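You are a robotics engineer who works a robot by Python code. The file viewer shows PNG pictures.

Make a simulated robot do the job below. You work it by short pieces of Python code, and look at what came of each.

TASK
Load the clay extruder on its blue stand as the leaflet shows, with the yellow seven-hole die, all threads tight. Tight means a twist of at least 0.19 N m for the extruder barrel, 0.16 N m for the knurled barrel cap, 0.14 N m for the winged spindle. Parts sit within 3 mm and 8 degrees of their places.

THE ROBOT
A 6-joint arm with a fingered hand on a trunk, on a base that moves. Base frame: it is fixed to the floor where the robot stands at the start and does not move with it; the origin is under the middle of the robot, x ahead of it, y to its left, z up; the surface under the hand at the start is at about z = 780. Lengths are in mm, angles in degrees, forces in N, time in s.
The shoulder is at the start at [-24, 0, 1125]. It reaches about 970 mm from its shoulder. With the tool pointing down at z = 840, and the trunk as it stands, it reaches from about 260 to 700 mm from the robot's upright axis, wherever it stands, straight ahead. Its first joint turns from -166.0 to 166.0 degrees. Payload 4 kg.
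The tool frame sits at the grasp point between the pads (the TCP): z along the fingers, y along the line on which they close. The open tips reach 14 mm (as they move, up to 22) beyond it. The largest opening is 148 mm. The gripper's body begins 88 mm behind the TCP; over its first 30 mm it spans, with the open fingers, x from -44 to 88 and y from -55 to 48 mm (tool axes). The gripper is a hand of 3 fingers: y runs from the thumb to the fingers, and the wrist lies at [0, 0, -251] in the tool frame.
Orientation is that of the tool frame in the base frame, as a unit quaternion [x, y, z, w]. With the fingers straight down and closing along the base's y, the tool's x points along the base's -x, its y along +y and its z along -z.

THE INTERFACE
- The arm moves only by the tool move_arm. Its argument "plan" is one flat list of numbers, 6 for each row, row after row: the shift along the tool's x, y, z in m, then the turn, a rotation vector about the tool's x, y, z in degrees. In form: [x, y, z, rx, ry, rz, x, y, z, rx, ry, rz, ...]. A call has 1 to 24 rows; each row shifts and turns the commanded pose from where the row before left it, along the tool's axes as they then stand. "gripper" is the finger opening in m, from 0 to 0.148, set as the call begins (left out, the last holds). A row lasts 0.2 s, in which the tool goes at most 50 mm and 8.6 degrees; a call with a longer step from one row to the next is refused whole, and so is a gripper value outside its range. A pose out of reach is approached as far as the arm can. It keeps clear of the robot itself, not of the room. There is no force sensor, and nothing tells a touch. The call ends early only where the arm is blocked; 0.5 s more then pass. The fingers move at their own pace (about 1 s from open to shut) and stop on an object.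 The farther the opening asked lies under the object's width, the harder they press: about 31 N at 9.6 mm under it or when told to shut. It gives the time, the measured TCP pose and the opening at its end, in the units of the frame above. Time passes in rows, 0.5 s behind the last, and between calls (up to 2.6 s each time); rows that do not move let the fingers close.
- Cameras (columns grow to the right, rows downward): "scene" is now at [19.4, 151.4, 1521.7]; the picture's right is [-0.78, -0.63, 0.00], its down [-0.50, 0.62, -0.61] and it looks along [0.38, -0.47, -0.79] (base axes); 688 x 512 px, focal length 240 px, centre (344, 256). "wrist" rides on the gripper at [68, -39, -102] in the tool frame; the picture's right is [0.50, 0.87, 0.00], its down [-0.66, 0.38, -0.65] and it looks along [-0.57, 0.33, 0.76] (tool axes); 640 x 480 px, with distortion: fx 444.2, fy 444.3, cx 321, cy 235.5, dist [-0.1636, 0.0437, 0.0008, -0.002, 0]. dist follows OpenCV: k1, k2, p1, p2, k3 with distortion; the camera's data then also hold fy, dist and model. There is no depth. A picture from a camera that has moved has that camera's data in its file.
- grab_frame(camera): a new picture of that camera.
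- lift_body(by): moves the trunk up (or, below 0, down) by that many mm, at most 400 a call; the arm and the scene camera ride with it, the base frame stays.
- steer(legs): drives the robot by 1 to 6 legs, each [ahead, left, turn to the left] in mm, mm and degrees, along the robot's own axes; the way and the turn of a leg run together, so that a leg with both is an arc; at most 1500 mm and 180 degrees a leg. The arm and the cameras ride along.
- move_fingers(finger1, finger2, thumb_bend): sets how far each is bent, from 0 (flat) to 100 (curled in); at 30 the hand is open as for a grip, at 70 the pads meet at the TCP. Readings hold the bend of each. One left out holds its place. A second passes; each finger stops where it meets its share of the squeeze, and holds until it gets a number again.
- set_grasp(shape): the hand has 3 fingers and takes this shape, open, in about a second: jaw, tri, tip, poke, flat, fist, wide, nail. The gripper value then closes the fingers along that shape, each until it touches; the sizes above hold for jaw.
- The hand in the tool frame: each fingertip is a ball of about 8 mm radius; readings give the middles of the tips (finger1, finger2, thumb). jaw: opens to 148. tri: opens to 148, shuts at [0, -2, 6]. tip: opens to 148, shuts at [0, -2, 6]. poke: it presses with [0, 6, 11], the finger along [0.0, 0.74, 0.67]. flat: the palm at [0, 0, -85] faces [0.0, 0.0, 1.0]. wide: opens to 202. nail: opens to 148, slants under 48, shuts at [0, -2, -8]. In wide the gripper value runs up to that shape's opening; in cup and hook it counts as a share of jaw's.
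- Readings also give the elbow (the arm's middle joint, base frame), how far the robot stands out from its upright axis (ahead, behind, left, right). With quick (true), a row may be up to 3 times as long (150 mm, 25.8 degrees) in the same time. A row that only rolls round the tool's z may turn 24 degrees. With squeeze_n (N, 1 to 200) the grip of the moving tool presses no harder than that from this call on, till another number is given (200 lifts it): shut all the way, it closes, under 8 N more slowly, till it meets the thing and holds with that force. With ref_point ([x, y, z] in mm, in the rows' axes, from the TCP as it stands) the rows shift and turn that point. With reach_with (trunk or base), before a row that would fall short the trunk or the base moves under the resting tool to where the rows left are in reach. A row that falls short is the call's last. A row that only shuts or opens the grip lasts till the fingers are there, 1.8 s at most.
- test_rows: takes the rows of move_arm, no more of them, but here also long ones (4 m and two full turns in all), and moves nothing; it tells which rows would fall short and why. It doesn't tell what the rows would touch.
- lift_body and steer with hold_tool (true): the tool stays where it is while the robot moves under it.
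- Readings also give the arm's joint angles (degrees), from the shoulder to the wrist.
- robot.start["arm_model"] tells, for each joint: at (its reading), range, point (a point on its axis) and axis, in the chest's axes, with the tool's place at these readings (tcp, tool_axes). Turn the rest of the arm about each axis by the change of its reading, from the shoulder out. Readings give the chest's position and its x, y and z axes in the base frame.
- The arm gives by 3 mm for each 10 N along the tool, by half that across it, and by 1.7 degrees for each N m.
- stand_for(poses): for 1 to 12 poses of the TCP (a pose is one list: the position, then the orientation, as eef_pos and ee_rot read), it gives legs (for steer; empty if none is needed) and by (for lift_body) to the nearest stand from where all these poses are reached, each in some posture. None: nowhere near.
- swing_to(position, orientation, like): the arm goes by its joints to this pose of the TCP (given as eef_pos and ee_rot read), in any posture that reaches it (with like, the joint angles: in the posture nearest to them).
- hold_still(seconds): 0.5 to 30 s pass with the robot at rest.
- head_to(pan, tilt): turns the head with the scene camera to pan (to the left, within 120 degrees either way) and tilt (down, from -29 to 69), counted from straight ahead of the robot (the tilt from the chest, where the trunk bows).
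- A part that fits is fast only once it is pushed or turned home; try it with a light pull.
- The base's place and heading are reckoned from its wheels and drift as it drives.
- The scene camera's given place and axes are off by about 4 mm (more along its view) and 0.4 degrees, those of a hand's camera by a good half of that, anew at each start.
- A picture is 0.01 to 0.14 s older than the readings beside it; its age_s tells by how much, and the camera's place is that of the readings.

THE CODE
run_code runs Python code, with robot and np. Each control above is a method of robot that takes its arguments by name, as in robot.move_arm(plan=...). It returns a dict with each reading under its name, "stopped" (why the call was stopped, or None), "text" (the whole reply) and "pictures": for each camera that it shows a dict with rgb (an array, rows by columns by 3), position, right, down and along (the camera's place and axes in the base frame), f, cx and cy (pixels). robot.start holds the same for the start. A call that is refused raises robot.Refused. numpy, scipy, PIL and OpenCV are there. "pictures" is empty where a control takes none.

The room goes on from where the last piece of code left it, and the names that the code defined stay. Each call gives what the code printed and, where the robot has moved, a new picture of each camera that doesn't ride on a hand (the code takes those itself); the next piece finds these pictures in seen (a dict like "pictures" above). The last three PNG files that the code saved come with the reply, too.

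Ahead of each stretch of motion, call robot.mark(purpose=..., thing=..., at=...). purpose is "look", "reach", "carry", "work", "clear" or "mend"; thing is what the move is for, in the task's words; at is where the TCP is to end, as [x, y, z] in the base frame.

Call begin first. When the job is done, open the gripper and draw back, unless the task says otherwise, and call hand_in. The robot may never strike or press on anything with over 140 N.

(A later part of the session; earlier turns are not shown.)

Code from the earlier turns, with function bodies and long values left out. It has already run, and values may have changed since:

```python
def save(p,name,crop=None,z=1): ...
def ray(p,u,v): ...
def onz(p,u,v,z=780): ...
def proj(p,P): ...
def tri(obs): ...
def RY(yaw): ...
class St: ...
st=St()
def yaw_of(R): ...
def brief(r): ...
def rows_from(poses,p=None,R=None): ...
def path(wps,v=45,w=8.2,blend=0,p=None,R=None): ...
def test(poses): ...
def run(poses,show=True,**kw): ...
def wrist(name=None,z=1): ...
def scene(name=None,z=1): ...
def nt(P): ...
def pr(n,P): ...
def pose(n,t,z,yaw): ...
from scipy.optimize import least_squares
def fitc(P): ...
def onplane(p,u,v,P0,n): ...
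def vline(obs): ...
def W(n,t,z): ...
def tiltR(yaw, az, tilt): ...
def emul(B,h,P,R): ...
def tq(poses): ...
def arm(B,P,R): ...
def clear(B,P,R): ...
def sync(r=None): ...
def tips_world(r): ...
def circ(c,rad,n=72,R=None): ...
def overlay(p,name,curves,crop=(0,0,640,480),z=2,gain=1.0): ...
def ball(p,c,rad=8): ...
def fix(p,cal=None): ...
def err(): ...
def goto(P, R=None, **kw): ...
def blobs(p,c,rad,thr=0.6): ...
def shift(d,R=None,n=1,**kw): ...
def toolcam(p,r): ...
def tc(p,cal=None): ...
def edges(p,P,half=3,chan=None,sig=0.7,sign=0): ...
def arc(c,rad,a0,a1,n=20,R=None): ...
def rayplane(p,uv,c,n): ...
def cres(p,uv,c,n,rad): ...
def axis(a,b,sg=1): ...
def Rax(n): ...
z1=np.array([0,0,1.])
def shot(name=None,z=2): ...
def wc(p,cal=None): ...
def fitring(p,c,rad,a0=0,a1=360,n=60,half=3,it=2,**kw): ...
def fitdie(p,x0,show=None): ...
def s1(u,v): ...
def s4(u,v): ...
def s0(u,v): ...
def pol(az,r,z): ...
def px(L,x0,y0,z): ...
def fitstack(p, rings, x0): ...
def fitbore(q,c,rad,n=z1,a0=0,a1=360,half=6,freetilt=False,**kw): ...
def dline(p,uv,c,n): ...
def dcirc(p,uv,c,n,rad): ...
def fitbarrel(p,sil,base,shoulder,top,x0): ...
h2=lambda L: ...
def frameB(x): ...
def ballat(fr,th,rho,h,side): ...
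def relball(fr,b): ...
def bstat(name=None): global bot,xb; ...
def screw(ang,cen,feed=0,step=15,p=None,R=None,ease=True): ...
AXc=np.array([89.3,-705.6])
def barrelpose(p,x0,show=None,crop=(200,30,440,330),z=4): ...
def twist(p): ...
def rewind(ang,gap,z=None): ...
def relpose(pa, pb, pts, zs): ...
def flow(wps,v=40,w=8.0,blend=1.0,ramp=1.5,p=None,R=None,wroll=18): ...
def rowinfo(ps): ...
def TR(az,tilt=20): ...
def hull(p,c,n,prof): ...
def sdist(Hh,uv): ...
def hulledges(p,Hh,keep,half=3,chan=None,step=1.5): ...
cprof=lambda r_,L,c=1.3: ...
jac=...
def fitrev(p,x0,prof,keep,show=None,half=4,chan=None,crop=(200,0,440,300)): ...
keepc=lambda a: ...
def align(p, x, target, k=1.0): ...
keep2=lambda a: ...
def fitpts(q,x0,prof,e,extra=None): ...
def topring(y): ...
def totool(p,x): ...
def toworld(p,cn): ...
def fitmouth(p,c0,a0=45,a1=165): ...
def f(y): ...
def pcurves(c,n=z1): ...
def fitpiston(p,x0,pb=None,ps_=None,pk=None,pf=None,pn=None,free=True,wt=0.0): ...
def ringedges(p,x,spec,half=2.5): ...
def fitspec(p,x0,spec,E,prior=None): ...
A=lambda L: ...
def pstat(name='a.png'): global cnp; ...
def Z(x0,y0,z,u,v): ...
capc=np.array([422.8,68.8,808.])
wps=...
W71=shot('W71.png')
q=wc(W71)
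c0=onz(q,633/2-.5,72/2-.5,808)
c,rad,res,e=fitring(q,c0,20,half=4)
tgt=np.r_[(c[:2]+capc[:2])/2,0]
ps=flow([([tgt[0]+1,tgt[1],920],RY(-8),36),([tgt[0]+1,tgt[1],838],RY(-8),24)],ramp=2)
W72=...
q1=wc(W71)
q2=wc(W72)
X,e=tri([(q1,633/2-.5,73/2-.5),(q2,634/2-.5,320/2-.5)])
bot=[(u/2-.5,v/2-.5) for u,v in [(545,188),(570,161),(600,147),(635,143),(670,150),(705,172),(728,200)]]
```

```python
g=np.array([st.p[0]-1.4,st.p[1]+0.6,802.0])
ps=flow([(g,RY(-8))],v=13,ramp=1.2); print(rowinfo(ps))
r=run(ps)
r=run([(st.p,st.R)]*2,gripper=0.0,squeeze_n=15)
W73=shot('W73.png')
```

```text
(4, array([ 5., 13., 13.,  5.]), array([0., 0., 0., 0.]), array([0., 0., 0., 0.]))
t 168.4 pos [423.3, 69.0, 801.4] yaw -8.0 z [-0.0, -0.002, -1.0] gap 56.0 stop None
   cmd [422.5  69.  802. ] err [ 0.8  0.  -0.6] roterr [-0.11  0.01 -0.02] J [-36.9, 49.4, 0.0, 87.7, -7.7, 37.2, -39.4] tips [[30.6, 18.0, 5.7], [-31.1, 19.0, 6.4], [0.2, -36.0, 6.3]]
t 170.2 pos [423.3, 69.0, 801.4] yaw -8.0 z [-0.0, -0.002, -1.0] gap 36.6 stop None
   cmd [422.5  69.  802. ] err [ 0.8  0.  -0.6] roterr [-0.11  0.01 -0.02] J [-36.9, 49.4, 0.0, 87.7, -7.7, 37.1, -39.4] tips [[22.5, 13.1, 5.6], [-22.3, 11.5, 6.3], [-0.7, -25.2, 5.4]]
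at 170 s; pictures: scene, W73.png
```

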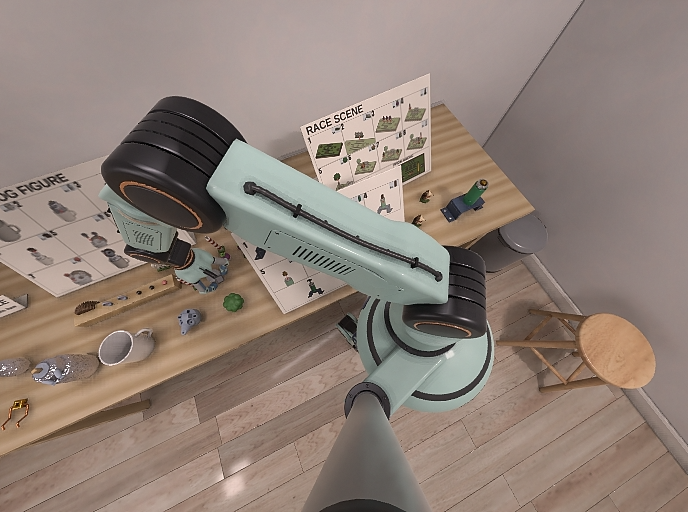

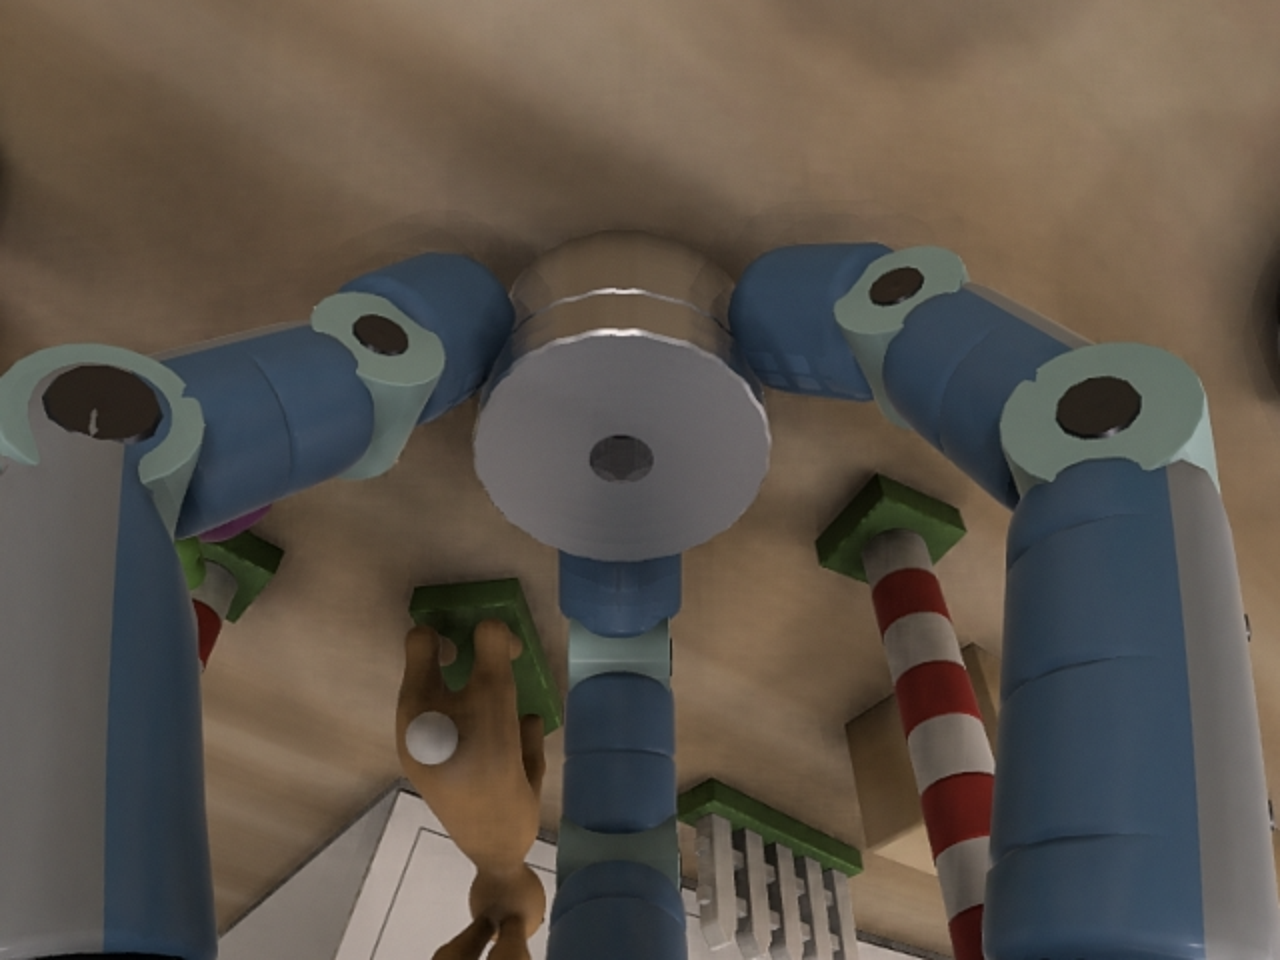

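```python
q=wc(W73)
for z in (808,810,812):
    b=fitring(q,onz(q,622/2-.5,459/2-.5,z),19.8,half=4); h=fitring(q,onz(q,622/2-.5,459/2-.5,z),4.2,half=2); print(z,b[:3],h[:2])
bot=[(u/2-.5,v/2-.5) for u,v in [(518,280),(545,253),(580,236),(620,230),(660,236),(700,255),(728,280)]]
print('bot',fitc([onz(q,*u,z=781) for u in bot]))
mid=[(u/2-.5,v/2-.5) for u,v in [(535,318),(560,303),(590,294),(625,291),(660,297),(700,315)]]
for z in (797,799,801): print('mid',z,fitc([onz(q,*u,z=z) for u in mid]))
print(W73['tcp'],tips_world(st.last))
save(W73,'a.png',crop=(220,100,400,300),z=6)
```

```text
808 (array([424.31,  69.53, 808.  ]), np.float64(20.623483938737664), np.float64(0.10665510228357533)) (array([424.36,  69.45, 808.  ]), np.float64(4.4590276241722275))
810 (array([422.39,  68.82, 810.  ]), np.float64(20.41943736167133), np.float64(0.1172443493289741)) (array([422.78,  68.89, 810.  ]), np.float64(4.363883388043009))
812 (array([420.82,  68.26, 812.  ]), np.float64(19.981360327607433), np.float64(0.10701850390031709)) (array([421.19,  68.32, 812.  ]), np.float64(4.270142026537957))
bot (array([422.57,  68.51]), np.float64(20.001191840732712), np.float64(0.1253779227558347))
mid 797 (array([422.45,  68.42]), np.float64(18.466669771728604), np.float64(0.04062830917912663))
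mid 799 (array([421.07,  67.93]), np.float64(18.11966124889283), np.float64(0.03986485968847475))
mid 801 (array([419.68,  67.44]), np.float64(17.772652726080413), np.float64(0.039101410200341746))
[422.82  68.74 801.46] [[402.85  85.1  795.77]
 [446.99  77.26 795.08]
 [420.47  43.94 796.05]]
at 170 s; pictures: a.png
```

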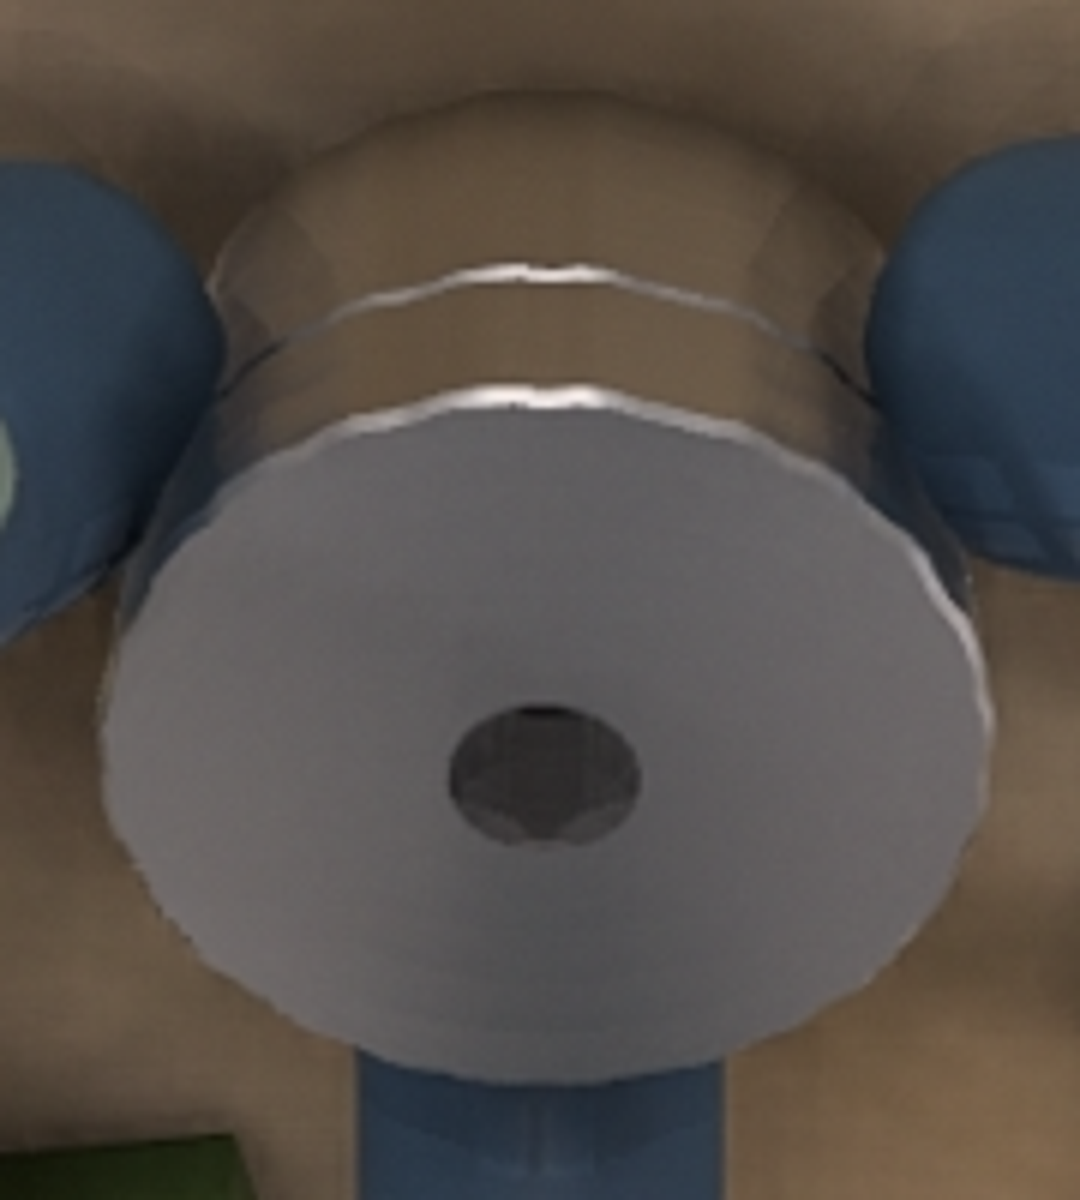

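```python
capT=totool(W73,np.array([422.6,68.7,810.])) if 'totool' in globals() else None
print(capT)
robot.mark(purpose='carry',thing='knurled barrel cap',at=[88.2,-706.3,940])
ps1=flow([([st.p[0],st.p[1],900],RY(-8),30),([421,66,1020],RY(-8),44)],ramp=2)
wps=[(pol(22,525,1102),RY(-9)),(pol(-10,492,1110),RY(-10)),(pol(-42,482,1110),RY(-11.5)),(pol(-66,465,1075),RY(-13)),([AXc[0],AXc[1],1010],RY(-13),36),([AXc[0],AXc[1],978],RY(-13),24)]
ps2=flow(wps,v=48,ramp=1.5,p=ps1[-1][0],R=ps1[-1][1])
print(rowinfo(ps1)); print(len(ps2))
r=run(ps1)
W74=shot()
print(np.abs(W74['rgb'][170:270,250:370].astype(float)-W73['rgb'][170:270,250:370]).mean(), r['finger_gap'])
test(ps2)
save(W74,'W74.png',z=2)
```

```text
Traceback (most recent call last):
  File "code114", line 1, in <module>
    capT=totool(W73,np.array([422.6,68.7,810.])) if 'totool' in globals() else None
         ~~~~~~^^^^^^^^^^^^^^^^^^^^^^^^^^^^^^^^^
  File "code84", line 2, in totool
    n=p['R'].inv().apply(axis(x[3],x[4])); return p['R'].inv().apply(x[:3]-p['tcp']),n
                              ~^^^
IndexError: index 3 is out of bounds for axis 0 with size 3
at 170 s; pictures: none, as the robot has not moved
```

```python
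capT=W73['R'].inv().apply(np.array([422.6,68.7,810.])-W73['tcp']); print(capT)
robot.mark(purpose='carry',thing='knurled barrel cap',at=[88.2,-706.3,940])
ps1=flow([([st.p[0],st.p[1],900],RY(-8),30),([421,66,1020],RY(-8),44)],ramp=2)
wps=[(pol(22,525,1102),RY(-9)),(pol(-10,492,1110),RY(-10)),(pol(-42,482,1110),RY(-11.5)),(pol(-66,465,1075),RY(-13)),([AXc[0],AXc[1],1010],RY(-13),36),([AXc[0],AXc[1],978],RY(-13),24)]
ps2=flow(wps,v=48,ramp=1.5,p=ps1[-1][0],R=ps1[-1][1])
print(rowinfo(ps1)); print(len(ps2))
r=run(ps1)
W74=shot()
print(np.abs(W74['rgb'][170:270,250:370].astype(float)-W73['rgb'][170:270,250:370]).mean(), r['finger_gap'])
test(ps2)
save(W74,'W74.png',z=2)
```

```text
[ 0.2  -0.08 -8.54]
(8, array([ 7., 22., 30., 32., 38., 44., 33., 11.]), array([0., 0., 0., 0., 0., 0., 0., 0.]), array([0., 0., 0., 0., 0., 0., 0., 0.]))
25
t 172.3 pos [421.0, 66.2, 1017.8] yaw -8.0 z [-0.0, -0.002, -1.0] gap 37.5 stop None
   cmd [ 421.   66. 1020.] err [ 0.   0.2 -2.2] roterr [-0.11  0.01 -0.02] J [-38.6, 29.0, 0.0, 85.2, -5.5, 60.0, -41.0] tips [[22.5, 13.1, 5.6], [-20.7, 12.2, 5.0], [-0.7, -25.2, 5.4]]
17.410916666666665 37.5
every row is in reach
fingertips at the last pose, as now bent (base frame): [[68.0, -689.0, 972.0], [111.0, -700.0, 971.0], [82.0, -731.0, 972.0]]
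at 172 s; pictures: scene, W74.png
```

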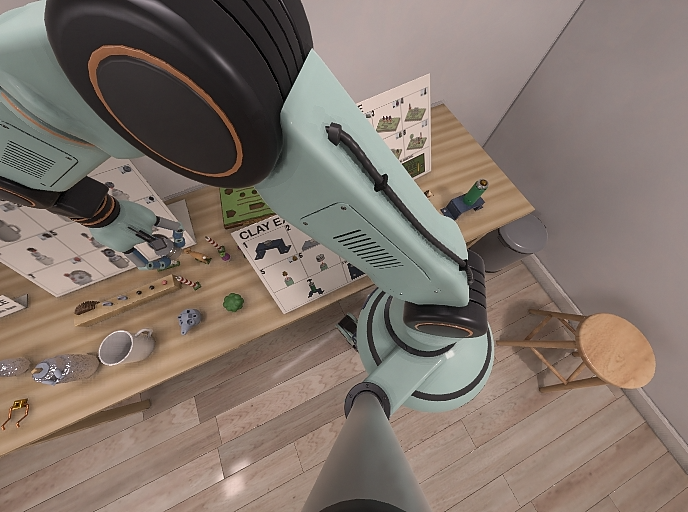

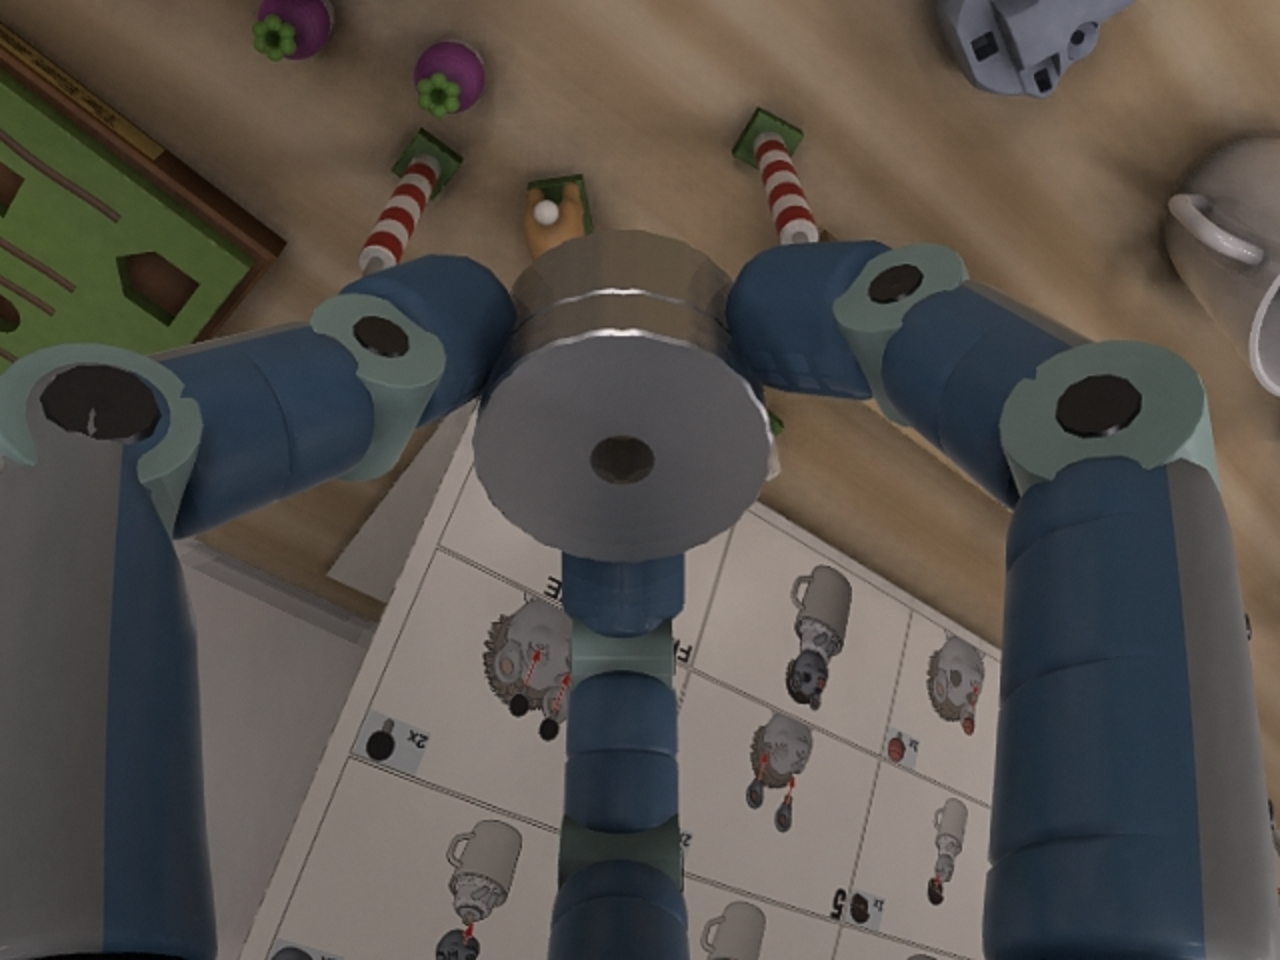

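```python
wps=[(pol(22,525,1102),RY(-9)),(pol(-10,492,1110),RY(-10)),(pol(-42,482,1110),RY(-11.5)),(pol(-66,465,1075),RY(-13)),([AXc[0],AXc[1],1005],RY(-13),42),([AXc[0],AXc[1],975],RY(-13),30)]
ps2=flow(wps,v=49.5,ramp=1.5)
print(rowinfo(ps2))
assert len(ps2)<=24
r=run(ps2)
W75=shot('W75.png')
```

```text
(24, array([16., 48., 48., 47., 46., 48., 48., 48., 48., 47., 47., 48., 48.,
       48., 48., 46., 47., 48., 48., 43., 40., 38., 32., 10.]), array([0.1, 0.3, 0.3, 0.3, 0.2, 0.2, 0.2, 0.2, 0.2, 0.2, 0.3, 0.3, 0.3,
       0.3, 0.3, 0.3, 0.4, 0.4, 0.4, 0.3, 0. , 0. , 0. , 0. ]), array([0., 0., 0., 0., 0., 0., 0., 0., 0., 0., 0., 0., 0., 0., 0., 0., 0.,
       0., 0., 0., 0., 0., 0., 0.]))
t 177.5 pos [90.2, -705.4, 973.1] yaw -13.0 z [0.0, 0.004, -1.0] gap 37.0 stop None
   cmd [  89.3 -705.6  975. ] err [ 0.9  0.2 -1.9] roterr [ 0.23 -0.03  0.03] J [76.2, 22.1, 0.0, 113.3, 10.9, 43.4, -161.3] tips [[22.5, 13.1, 5.6], [-20.7, 12.2, 5.0], [-0.7, -25.2, 5.4]]
at 177 s; pictures: scene, W75.png
```

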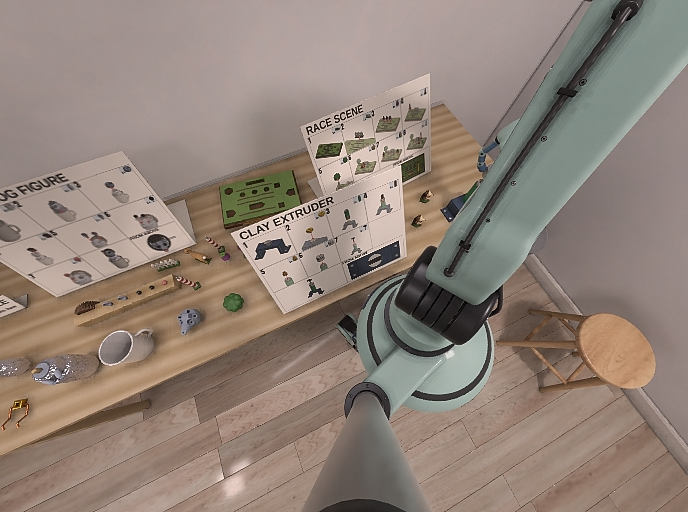

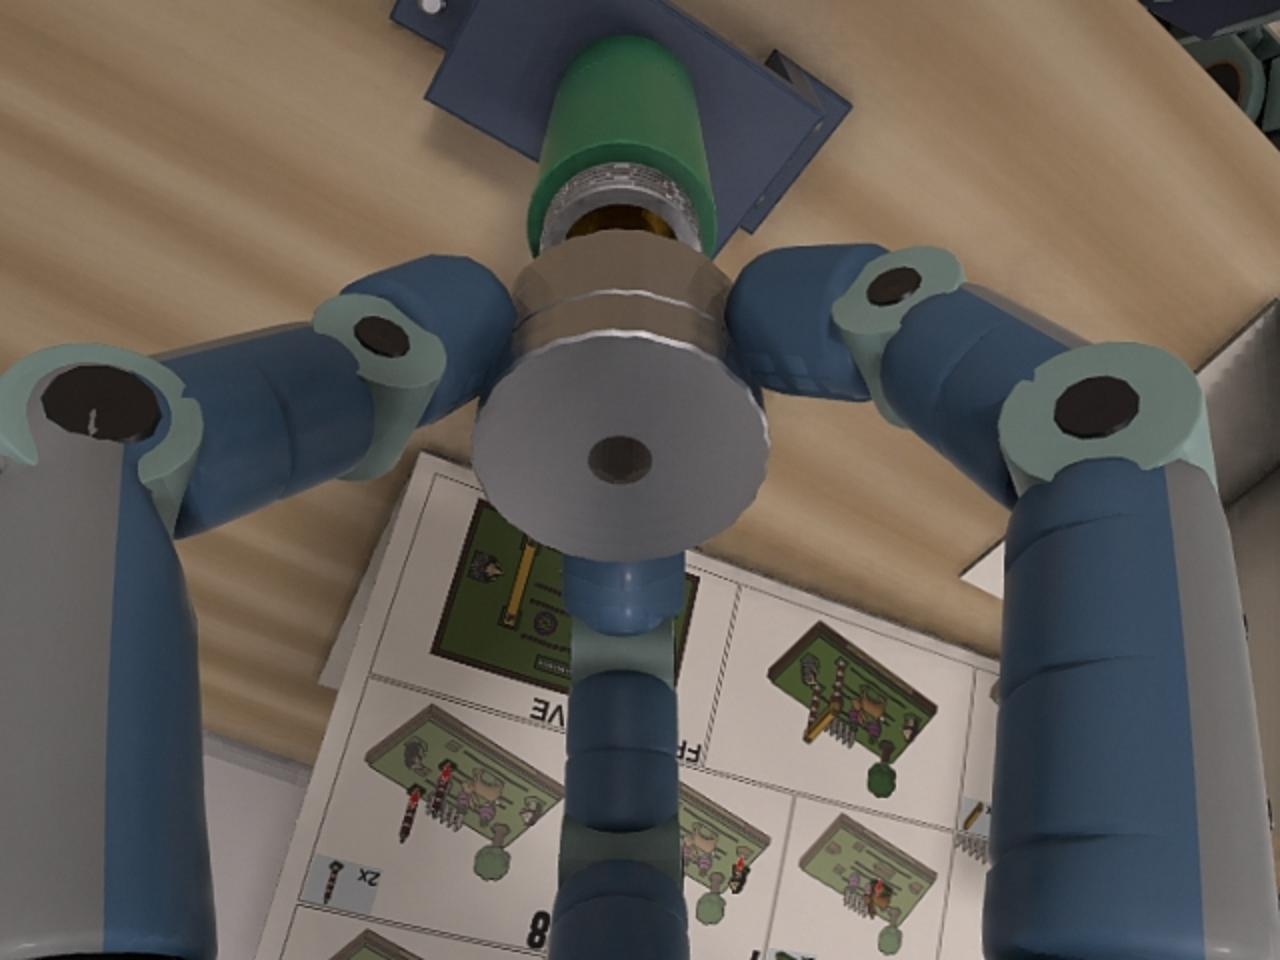

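```python
def capfit(p):
    # cap's top centre from its rim and hole, taking the cap's axis along the tool's
    q=wc(p); c=p['tcp']+p['R'].apply(capT)
    b=fitring(q,c,20.4,half=3); return b[0],b[1]
def barfit(p,c0,zs=910.9,show=None):
    q=wc(p); y=np.array([c0[0],c0[1],zs]); az=yaw_of(p['R'])+210
    for it in range(3):
        hf=5 if it==0 else 2
        e2=np.r_[edges(q,arc(y,19,az-92,az-66,12),half=hf,chan=[0.6,-1,0.6])[0],edges(q,arc(y,19,az+66,az+92,12),half=hf,chan=[0.6,-1,0.6])[0]]
        e1,_=edges(q,arc(y,19,az-50,az+50,30),half=hf,chan=[0,1,0])
        o=least_squares(lambda y:np.r_[cres(q,e1,y,z1,19.0),cres(q,e2,y,z1,19.0)],y,loss='soft_l1',f_scale=0.1); y=o.x
    return y,np.median(np.abs(o.fun))
q=wc(W75)
c,rad=capfit(W75); print('cap top',c,rad,'tcp',W75['tcp'])
b,res=barfit(W75,[88.2,-706.3]); print('shoulder',b,res)
az=yaw_of(W75['R'])+210
for z in (909,911,913): print(z,fitring(q,[88.2,-706.3,z],19,az-80,az+80,half=4,chan=[0,1,0])[:3])
print('foot',fitring(q,[88.2,-706.3,831.5],19,az-70,az+70,half=4,chan=[0,1,-1])[:3])
overlay(q,'a.png',[(circ([88.2,-706.3,910.9],19),'cyan'),(circ([88.2,-706.3,923.5],11.54),'red'),(circ([88.2,-706.3,923.5],14.6),'yellow'),(circ([88.2,-706.3,831.5],19),'cyan'),(circ(c,20.4),'red'),(circ(c-[0,0,29],20),'red')],crop=(220,0,400,300),z=4,gain=1.2)
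```

```text
cap top [  89.64 -705.06  981.86] 20.4957360220371 tcp [  89.81 -704.91  973.32]
shoulder [  90.26 -705.75  912.54] 0.07388773672623117
909 (array([  86.72, -706.46,  909.  ]), np.float64(18.193102025474676), np.float64(0.3779027175368732))
911 (array([  90.31, -705.56,  911.  ]), np.float64(19.29526151427656), np.float64(0.053972939064369285))
913 (array([  90.36, -705.48,  913.  ]), np.float64(19.399025050384527), np.float64(0.08819139469675008))
foot (array([  90.29, -706.2 ,  831.5 ]), np.float64(18.88390488367019), np.float64(0.027362522565708147))
at 177 s; pictures: a.png
```

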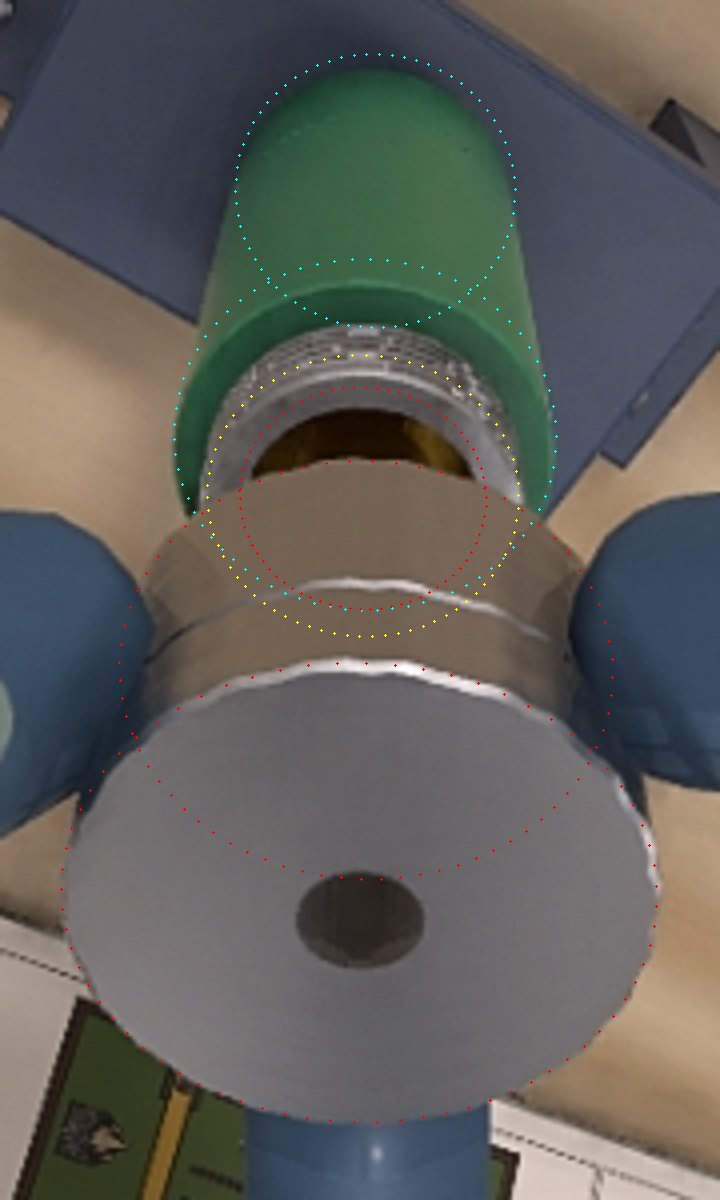

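```python
ps=flow([([st.p[0]+0.6,st.p[1]-0.6,949.5],RY(-13))],v=11,ramp=1); print(rowinfo(ps))
r=run(ps)
W76=shot('W76.png'); q=wc(W76); az=yaw_of(W76['R'])+210
c,rad=capfit(W76); print('cap top',c,rad,'tcp',W76['tcp'])
print('foot',fitring(q,[90.2,-706,831.5],19,az-70,az+70,half=4,chan=[0,1,-1])[:3])
print('sh',fitring(q,[90.2,-705.6,911],19.2,az-60,az+60,half=3,chan=[0,1,0])[:3])
```

```text
(4, array([4., 9., 9., 4.]), array([0., 0., 0., 0.]), array([0., 0., 0., 0.]))
t 178.7 pos [90.2, -706.8, 948.0] yaw -13.1 z [0.0, 0.004, -1.0] gap 37.0 stop None
   cmd [  89.9 -706.2  949.5] err [ 0.3 -0.6 -1.5] roterr [ 0.23 -0.03 -0.1 ] J [75.8, 24.9, 0.0, 113.9, 11.6, 40.0, -161.8] tips [[22.5, 13.1, 5.6], [-20.7, 12.2, 5.0], [-0.7, -25.2, 5.4]]
cap top [  89.48 -707.06  956.36] 20.375459200482208 tcp [  89.64 -706.97  947.82]
foot (array([  89.08, -706.71,  831.5 ]), np.float64(18.75048862345706), np.float64(0.02797814966582024))
sh (array([  90.27, -706.23,  911.  ]), np.float64(19.37885969122067), np.float64(0.06420160094718952))
at 179 s; pictures: scene, W76.png
```

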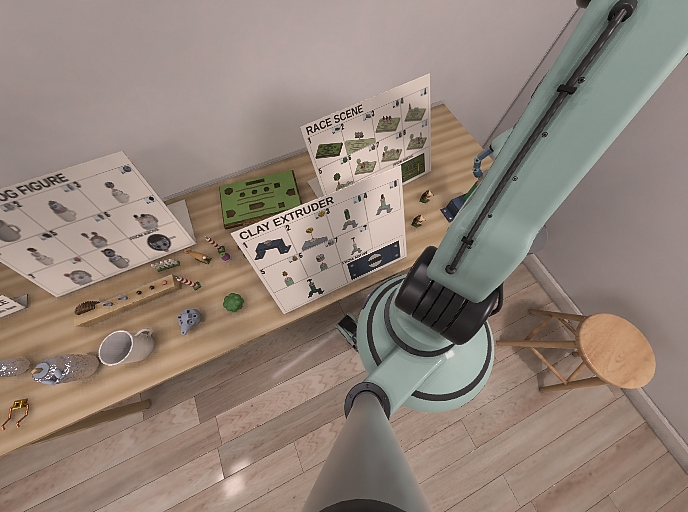

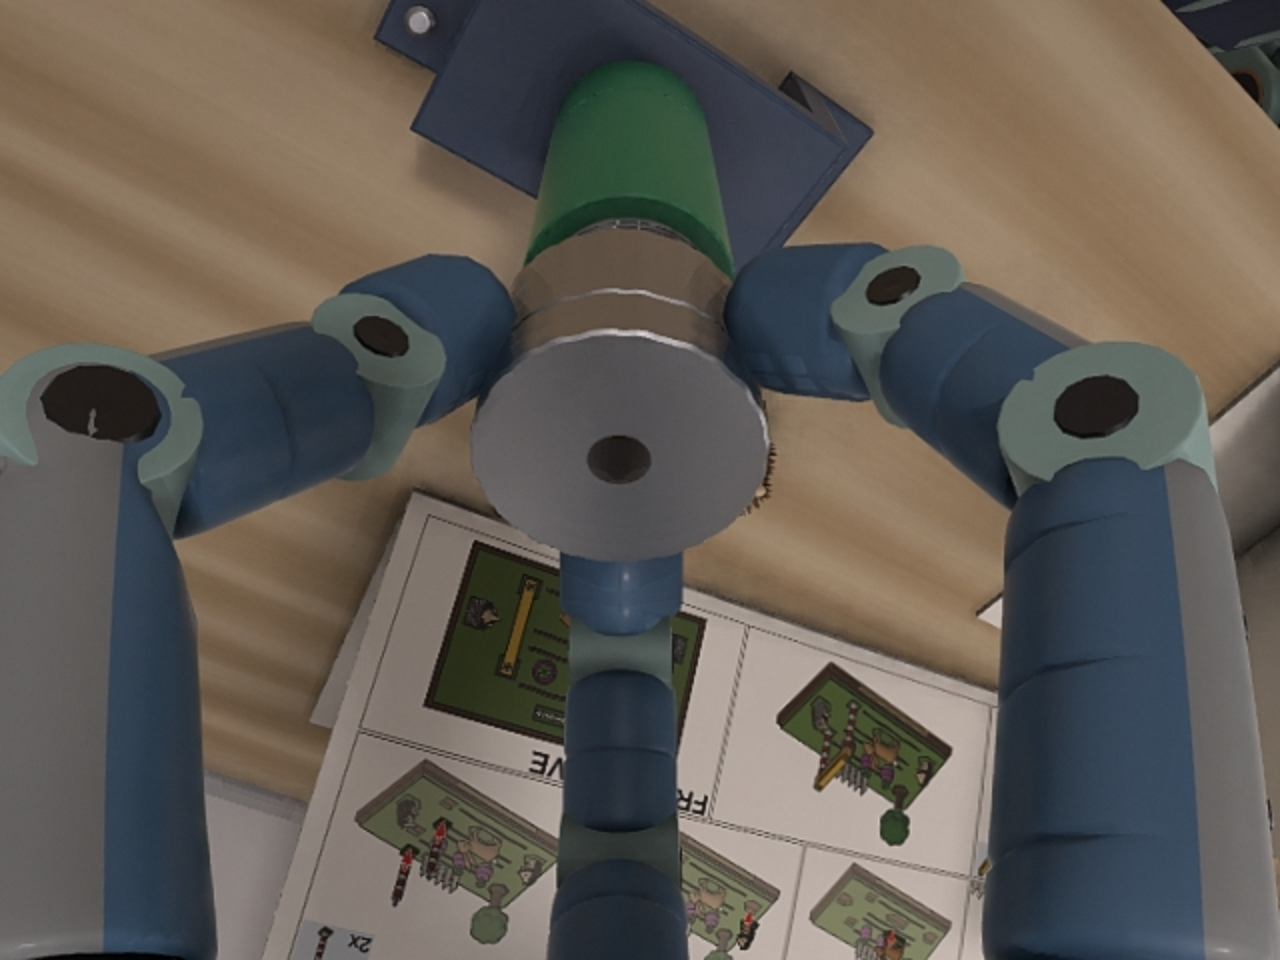

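```python
p0=st.p+[0.1,0.7,-2]
ps=[(p0,st.R)]+[(p0-[0,0,d],st.R) for d in (2.5,5,7,8.5)]
r=run(ps)
W77=shot('W77.png')
def capstat(p):
    q=wc(p); az=yaw_of(p['R'])+210
    c,rad=capfit(p); h=fitring(q,c,4.35,half=3)[0]
    f=fitring(q,[89.6,-706.3,831.5],19,az-70,az+70,half=5,chan=[0,1,-1])
    print('tcp',p['tcp'],'cmd',p['tcp_cmd'],'cap in tool',p['R'].inv().apply(c-p['tcp']),round(rad,2),'hole',p['R'].inv().apply(h-p['tcp'])[:2],'foot',f[0][:2],round(f[1],2),'twist',twist(p))
capstat(W76);capstat(W77)
save(W77,'a.png',crop=(230,60,400,200),z=6)
```

```text
t 180.0 pos [88.3, -706.3, 941.3] yaw -12.9 z [0.006, -0.005, -1.0] gap 37.6 stop None
   cmd [  90.  -705.5  939. ] err [-1.7 -0.8  2.3] roterr [-0.27 -0.32  0.14] J [75.9, 25.5, 0.0, 114.5, 12.2, 38.7, -162.6] tips [[22.6, 12.3, 4.9], [-20.3, 12.1, 5.8], [-0.7, -25.2, 5.4]]
tcp [  89.64 -706.97  947.82] cmd [  89.9 -706.2  949.5] cap in tool [ 0.13 -0.1  -8.54] 20.38 hole [-0.18 -0.11] foot [  89.08 -706.7 ] 18.75 twist 0.15
tcp [  88.28 -705.78  941.  ] cmd [  90.  -705.5  939. ] cap in tool [-0.07 -0.09 -8.54] 20.89 hole [ 0.47 -0.25] foot [  89.64 -706.63] 18.81 twist 0.12
at 180 s; pictures: scene, W77.png, a.png
```

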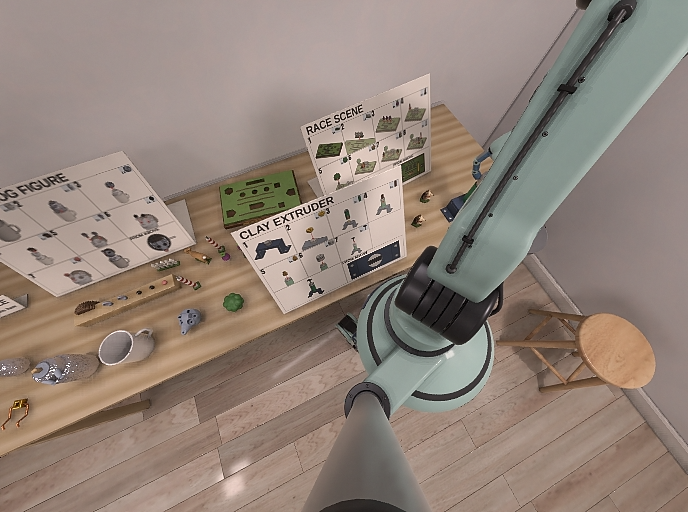

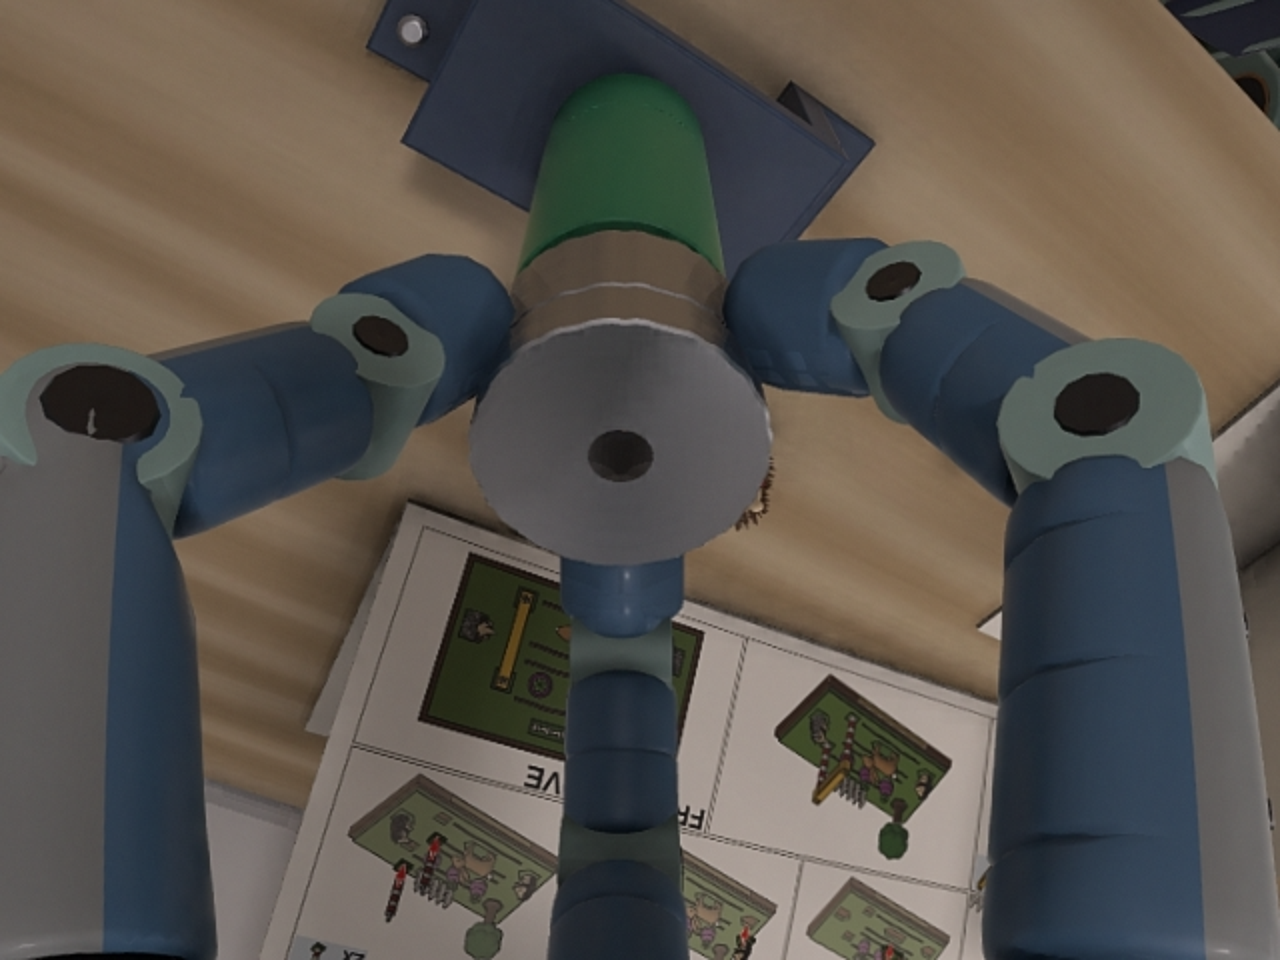

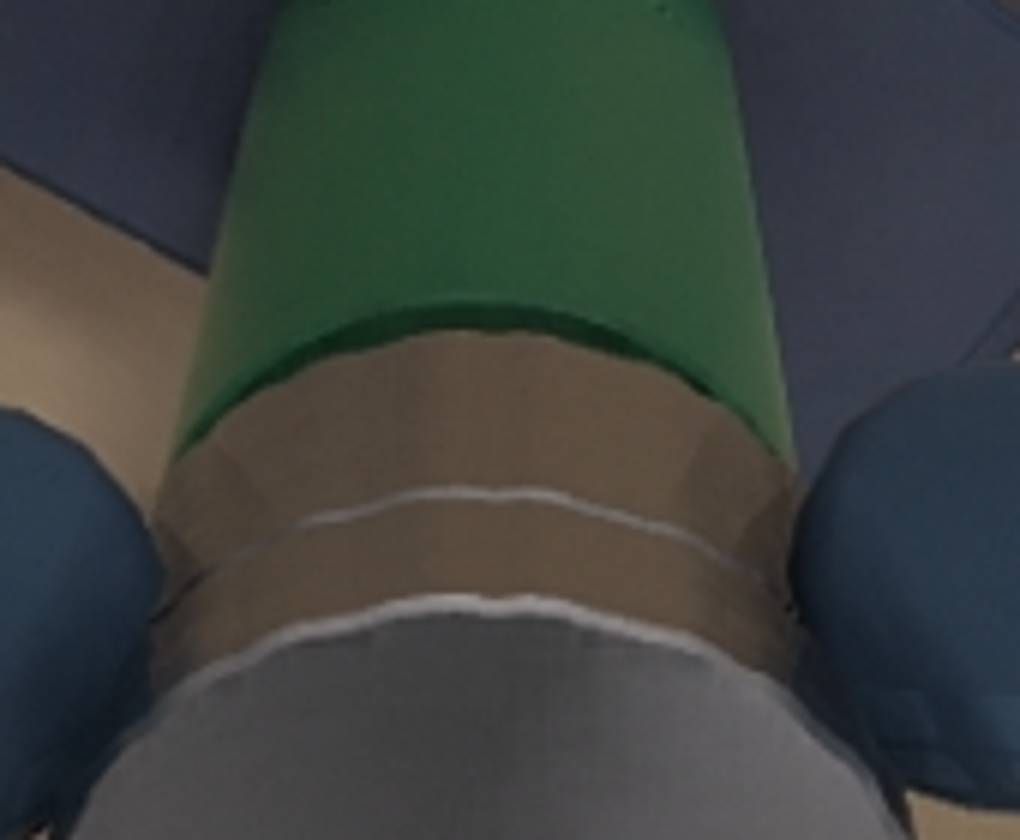

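```python
def cappose(p,x0=None,show=None):
    q=wc(p); az=yaw_of(p['R'])+210
    x=np.r_[p['tcp']+p['R'].apply(capT),0,0] if x0 is None else np.array(x0,float)
    for it in range(5):
        hf=6 if it<2 else 2; n=axis(x[3],x[4]); Rn=Rax(n)
        A=lambda c,rad,a0,a1,k: Rn.apply(arc(np.zeros(3),rad,a0,a1,k))+c
        e1,_=edges(q,A(x[:3],20.4,az+75,az+285,60),half=hf)
        e2,_=edges(q,A(x[:3],4.35,0,360,30),half=min(hf,3))
        e3,_=edges(q,A(x[:3]-29*n,20.0,az-45,az+45,30),half=min(hf,3),chan=[1,-0.6,0.3])
        e4,_=edges(q,A(x[:3],20.0,az-40,az+40,20),half=hf,chan=[0,0,1])
        def f(y):
            n=axis(y[3],y[4]); return np.r_[cres(q,e1,y[:3],n,20.4),cres(q,e2,y[:3],n,4.35),cres(q,e3,y[:3]-29*n,n,20.0)]
        o=least_squares(f,x,jac=jac(f),loss='soft_l1',f_scale=0.1); x=o.x
    n=axis(x[3],x[4])
    if show: overlay(q,show,[(circ(x[:3],20.4,R=Rax(n)),'red'),(circ(x[:3],4.35,R=Rax(n)),'red'),(circ(x[:3]-29*n,20,R=Rax(n)),'cyan')],crop=(220,80,400,300),z=5,gain=1.3)
    return x,x[:3]-29*n,np.median(np.abs(o.fun))
for w in (W73,W75,W76): print(cappose(w))
print(cappose(W77,show='a.png'))
for w in (W75,W76,W77):
    q=wc(w); az=yaw_of(w['R'])+210
    e,_=edges(q,arc([90.2,-706,911.],19.2,az-35,az+35,30),half=4,chan=[0,1,0],sign=0)
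    o=least_squares(lambda y:cres(q,e,np.r_[y,911.],z1,19.2),[90,-706],loss='soft_l1',f_scale=0.1); print('shoulder',o.x,np.median(np.abs(o.fun)))
```

```text
(array([423.19,  69.08, 809.41,   0.24,   0.08]), array([423.07,  69.04, 780.41]), np.float64(0.1285527159584241))
(array([  89.53, -705.06,  982.43,    1.08,    0.17]), array([  88.98, -705.15,  953.43]), np.float64(0.0714416213457989))
(array([  89.22, -707.27,  957.01,    1.13,    0.26]), array([  88.65, -707.41,  928.02]), np.float64(0.08982386737636183))
(array([  86.4 , -706.24,  951.11,   -2.85,    0.48]), array([  87.84, -706.48,  922.15]), np.float64(0.07798885411299317))
shoulder [  91.04 -705.61] 0.04825322333999793
shoulder [  90.05 -706.18] 0.025320207482414148
shoulder [  90.39 -706.1 ] 0.051312529618435576
at 180 s; pictures: a.png
```

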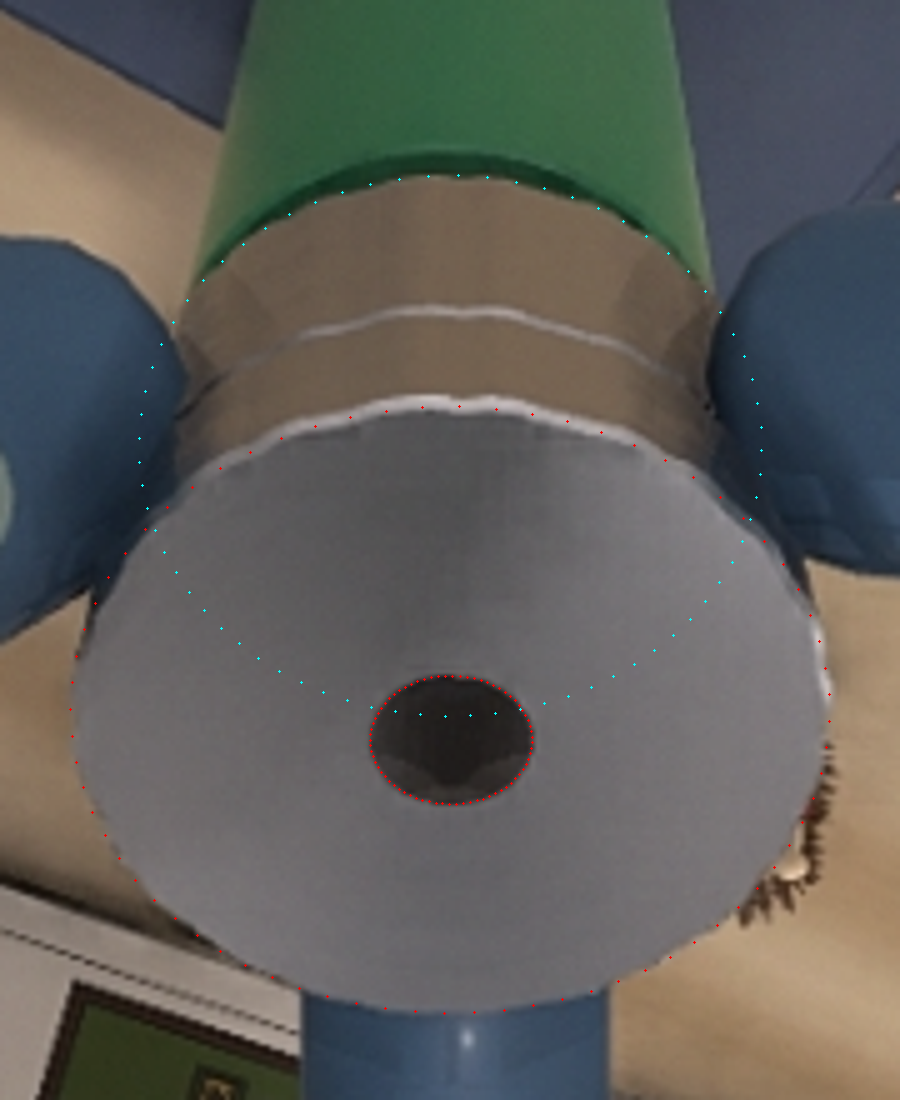

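```python
p0=st.p.copy()
ps=[(p0+d,st.R) for d in ([0.6,0,2.5],[2.0,-0.2,3.0],[2.2,-0.2,2.0],[2.2,-0.2,0.5])]
r=run(ps)
W78=shot('W78.png'); capstat(W78); print(cappose(W78,show='a.png'))
def shfit(w):
    q=wc(w); az=yaw_of(w['R'])+210
    e,_=edges(q,arc([90.2,-706,911.],19.2,az-35,az+35,30),half=4,chan=[0,1,0],sign=0)
    o=least_squares(lambda y:cres(q,e,np.r_[y,911.],z1,19.2),[90,-706],loss='soft_l1',f_scale=0.1); print('shoulder',o.x,np.median(np.abs(o.fun)))
shfit(W78)
```

```text
t 181.1 pos [90.1, -706.7, 938.0] yaw -12.9 z [0.0, 0.002, -1.0] gap 37.1 stop None
   cmd [  92.2 -705.7  939.5] err [-2.1 -1.  -1.5] roterr [ 0.11 -0.01  0.14] J [75.4, 25.8, 0.0, 114.3, 11.8, 38.6, -161.8] tips [[22.6, 12.3, 4.9], [-20.0, 12.3, 6.1], [-0.7, -25.2, 5.4]]
tcp [  90.03 -706.1   938.02] cmd [  92.2 -705.7  939.5] cap in tool [ 0.56 -0.44 -8.54] 20.33 hole [ 0.08 -0.42] foot [  88.41 -707.05] 18.85 twist 0.16
(array([  89.47, -706.56,  947.02,    1.95,    0.3 ]), array([  88.48, -706.71,  918.03]), np.float64(0.08564151168355139))
shoulder [  91.16 -706.24] 0.13670644564514411
at 181 s; pictures: scene, W78.png, a.png
```

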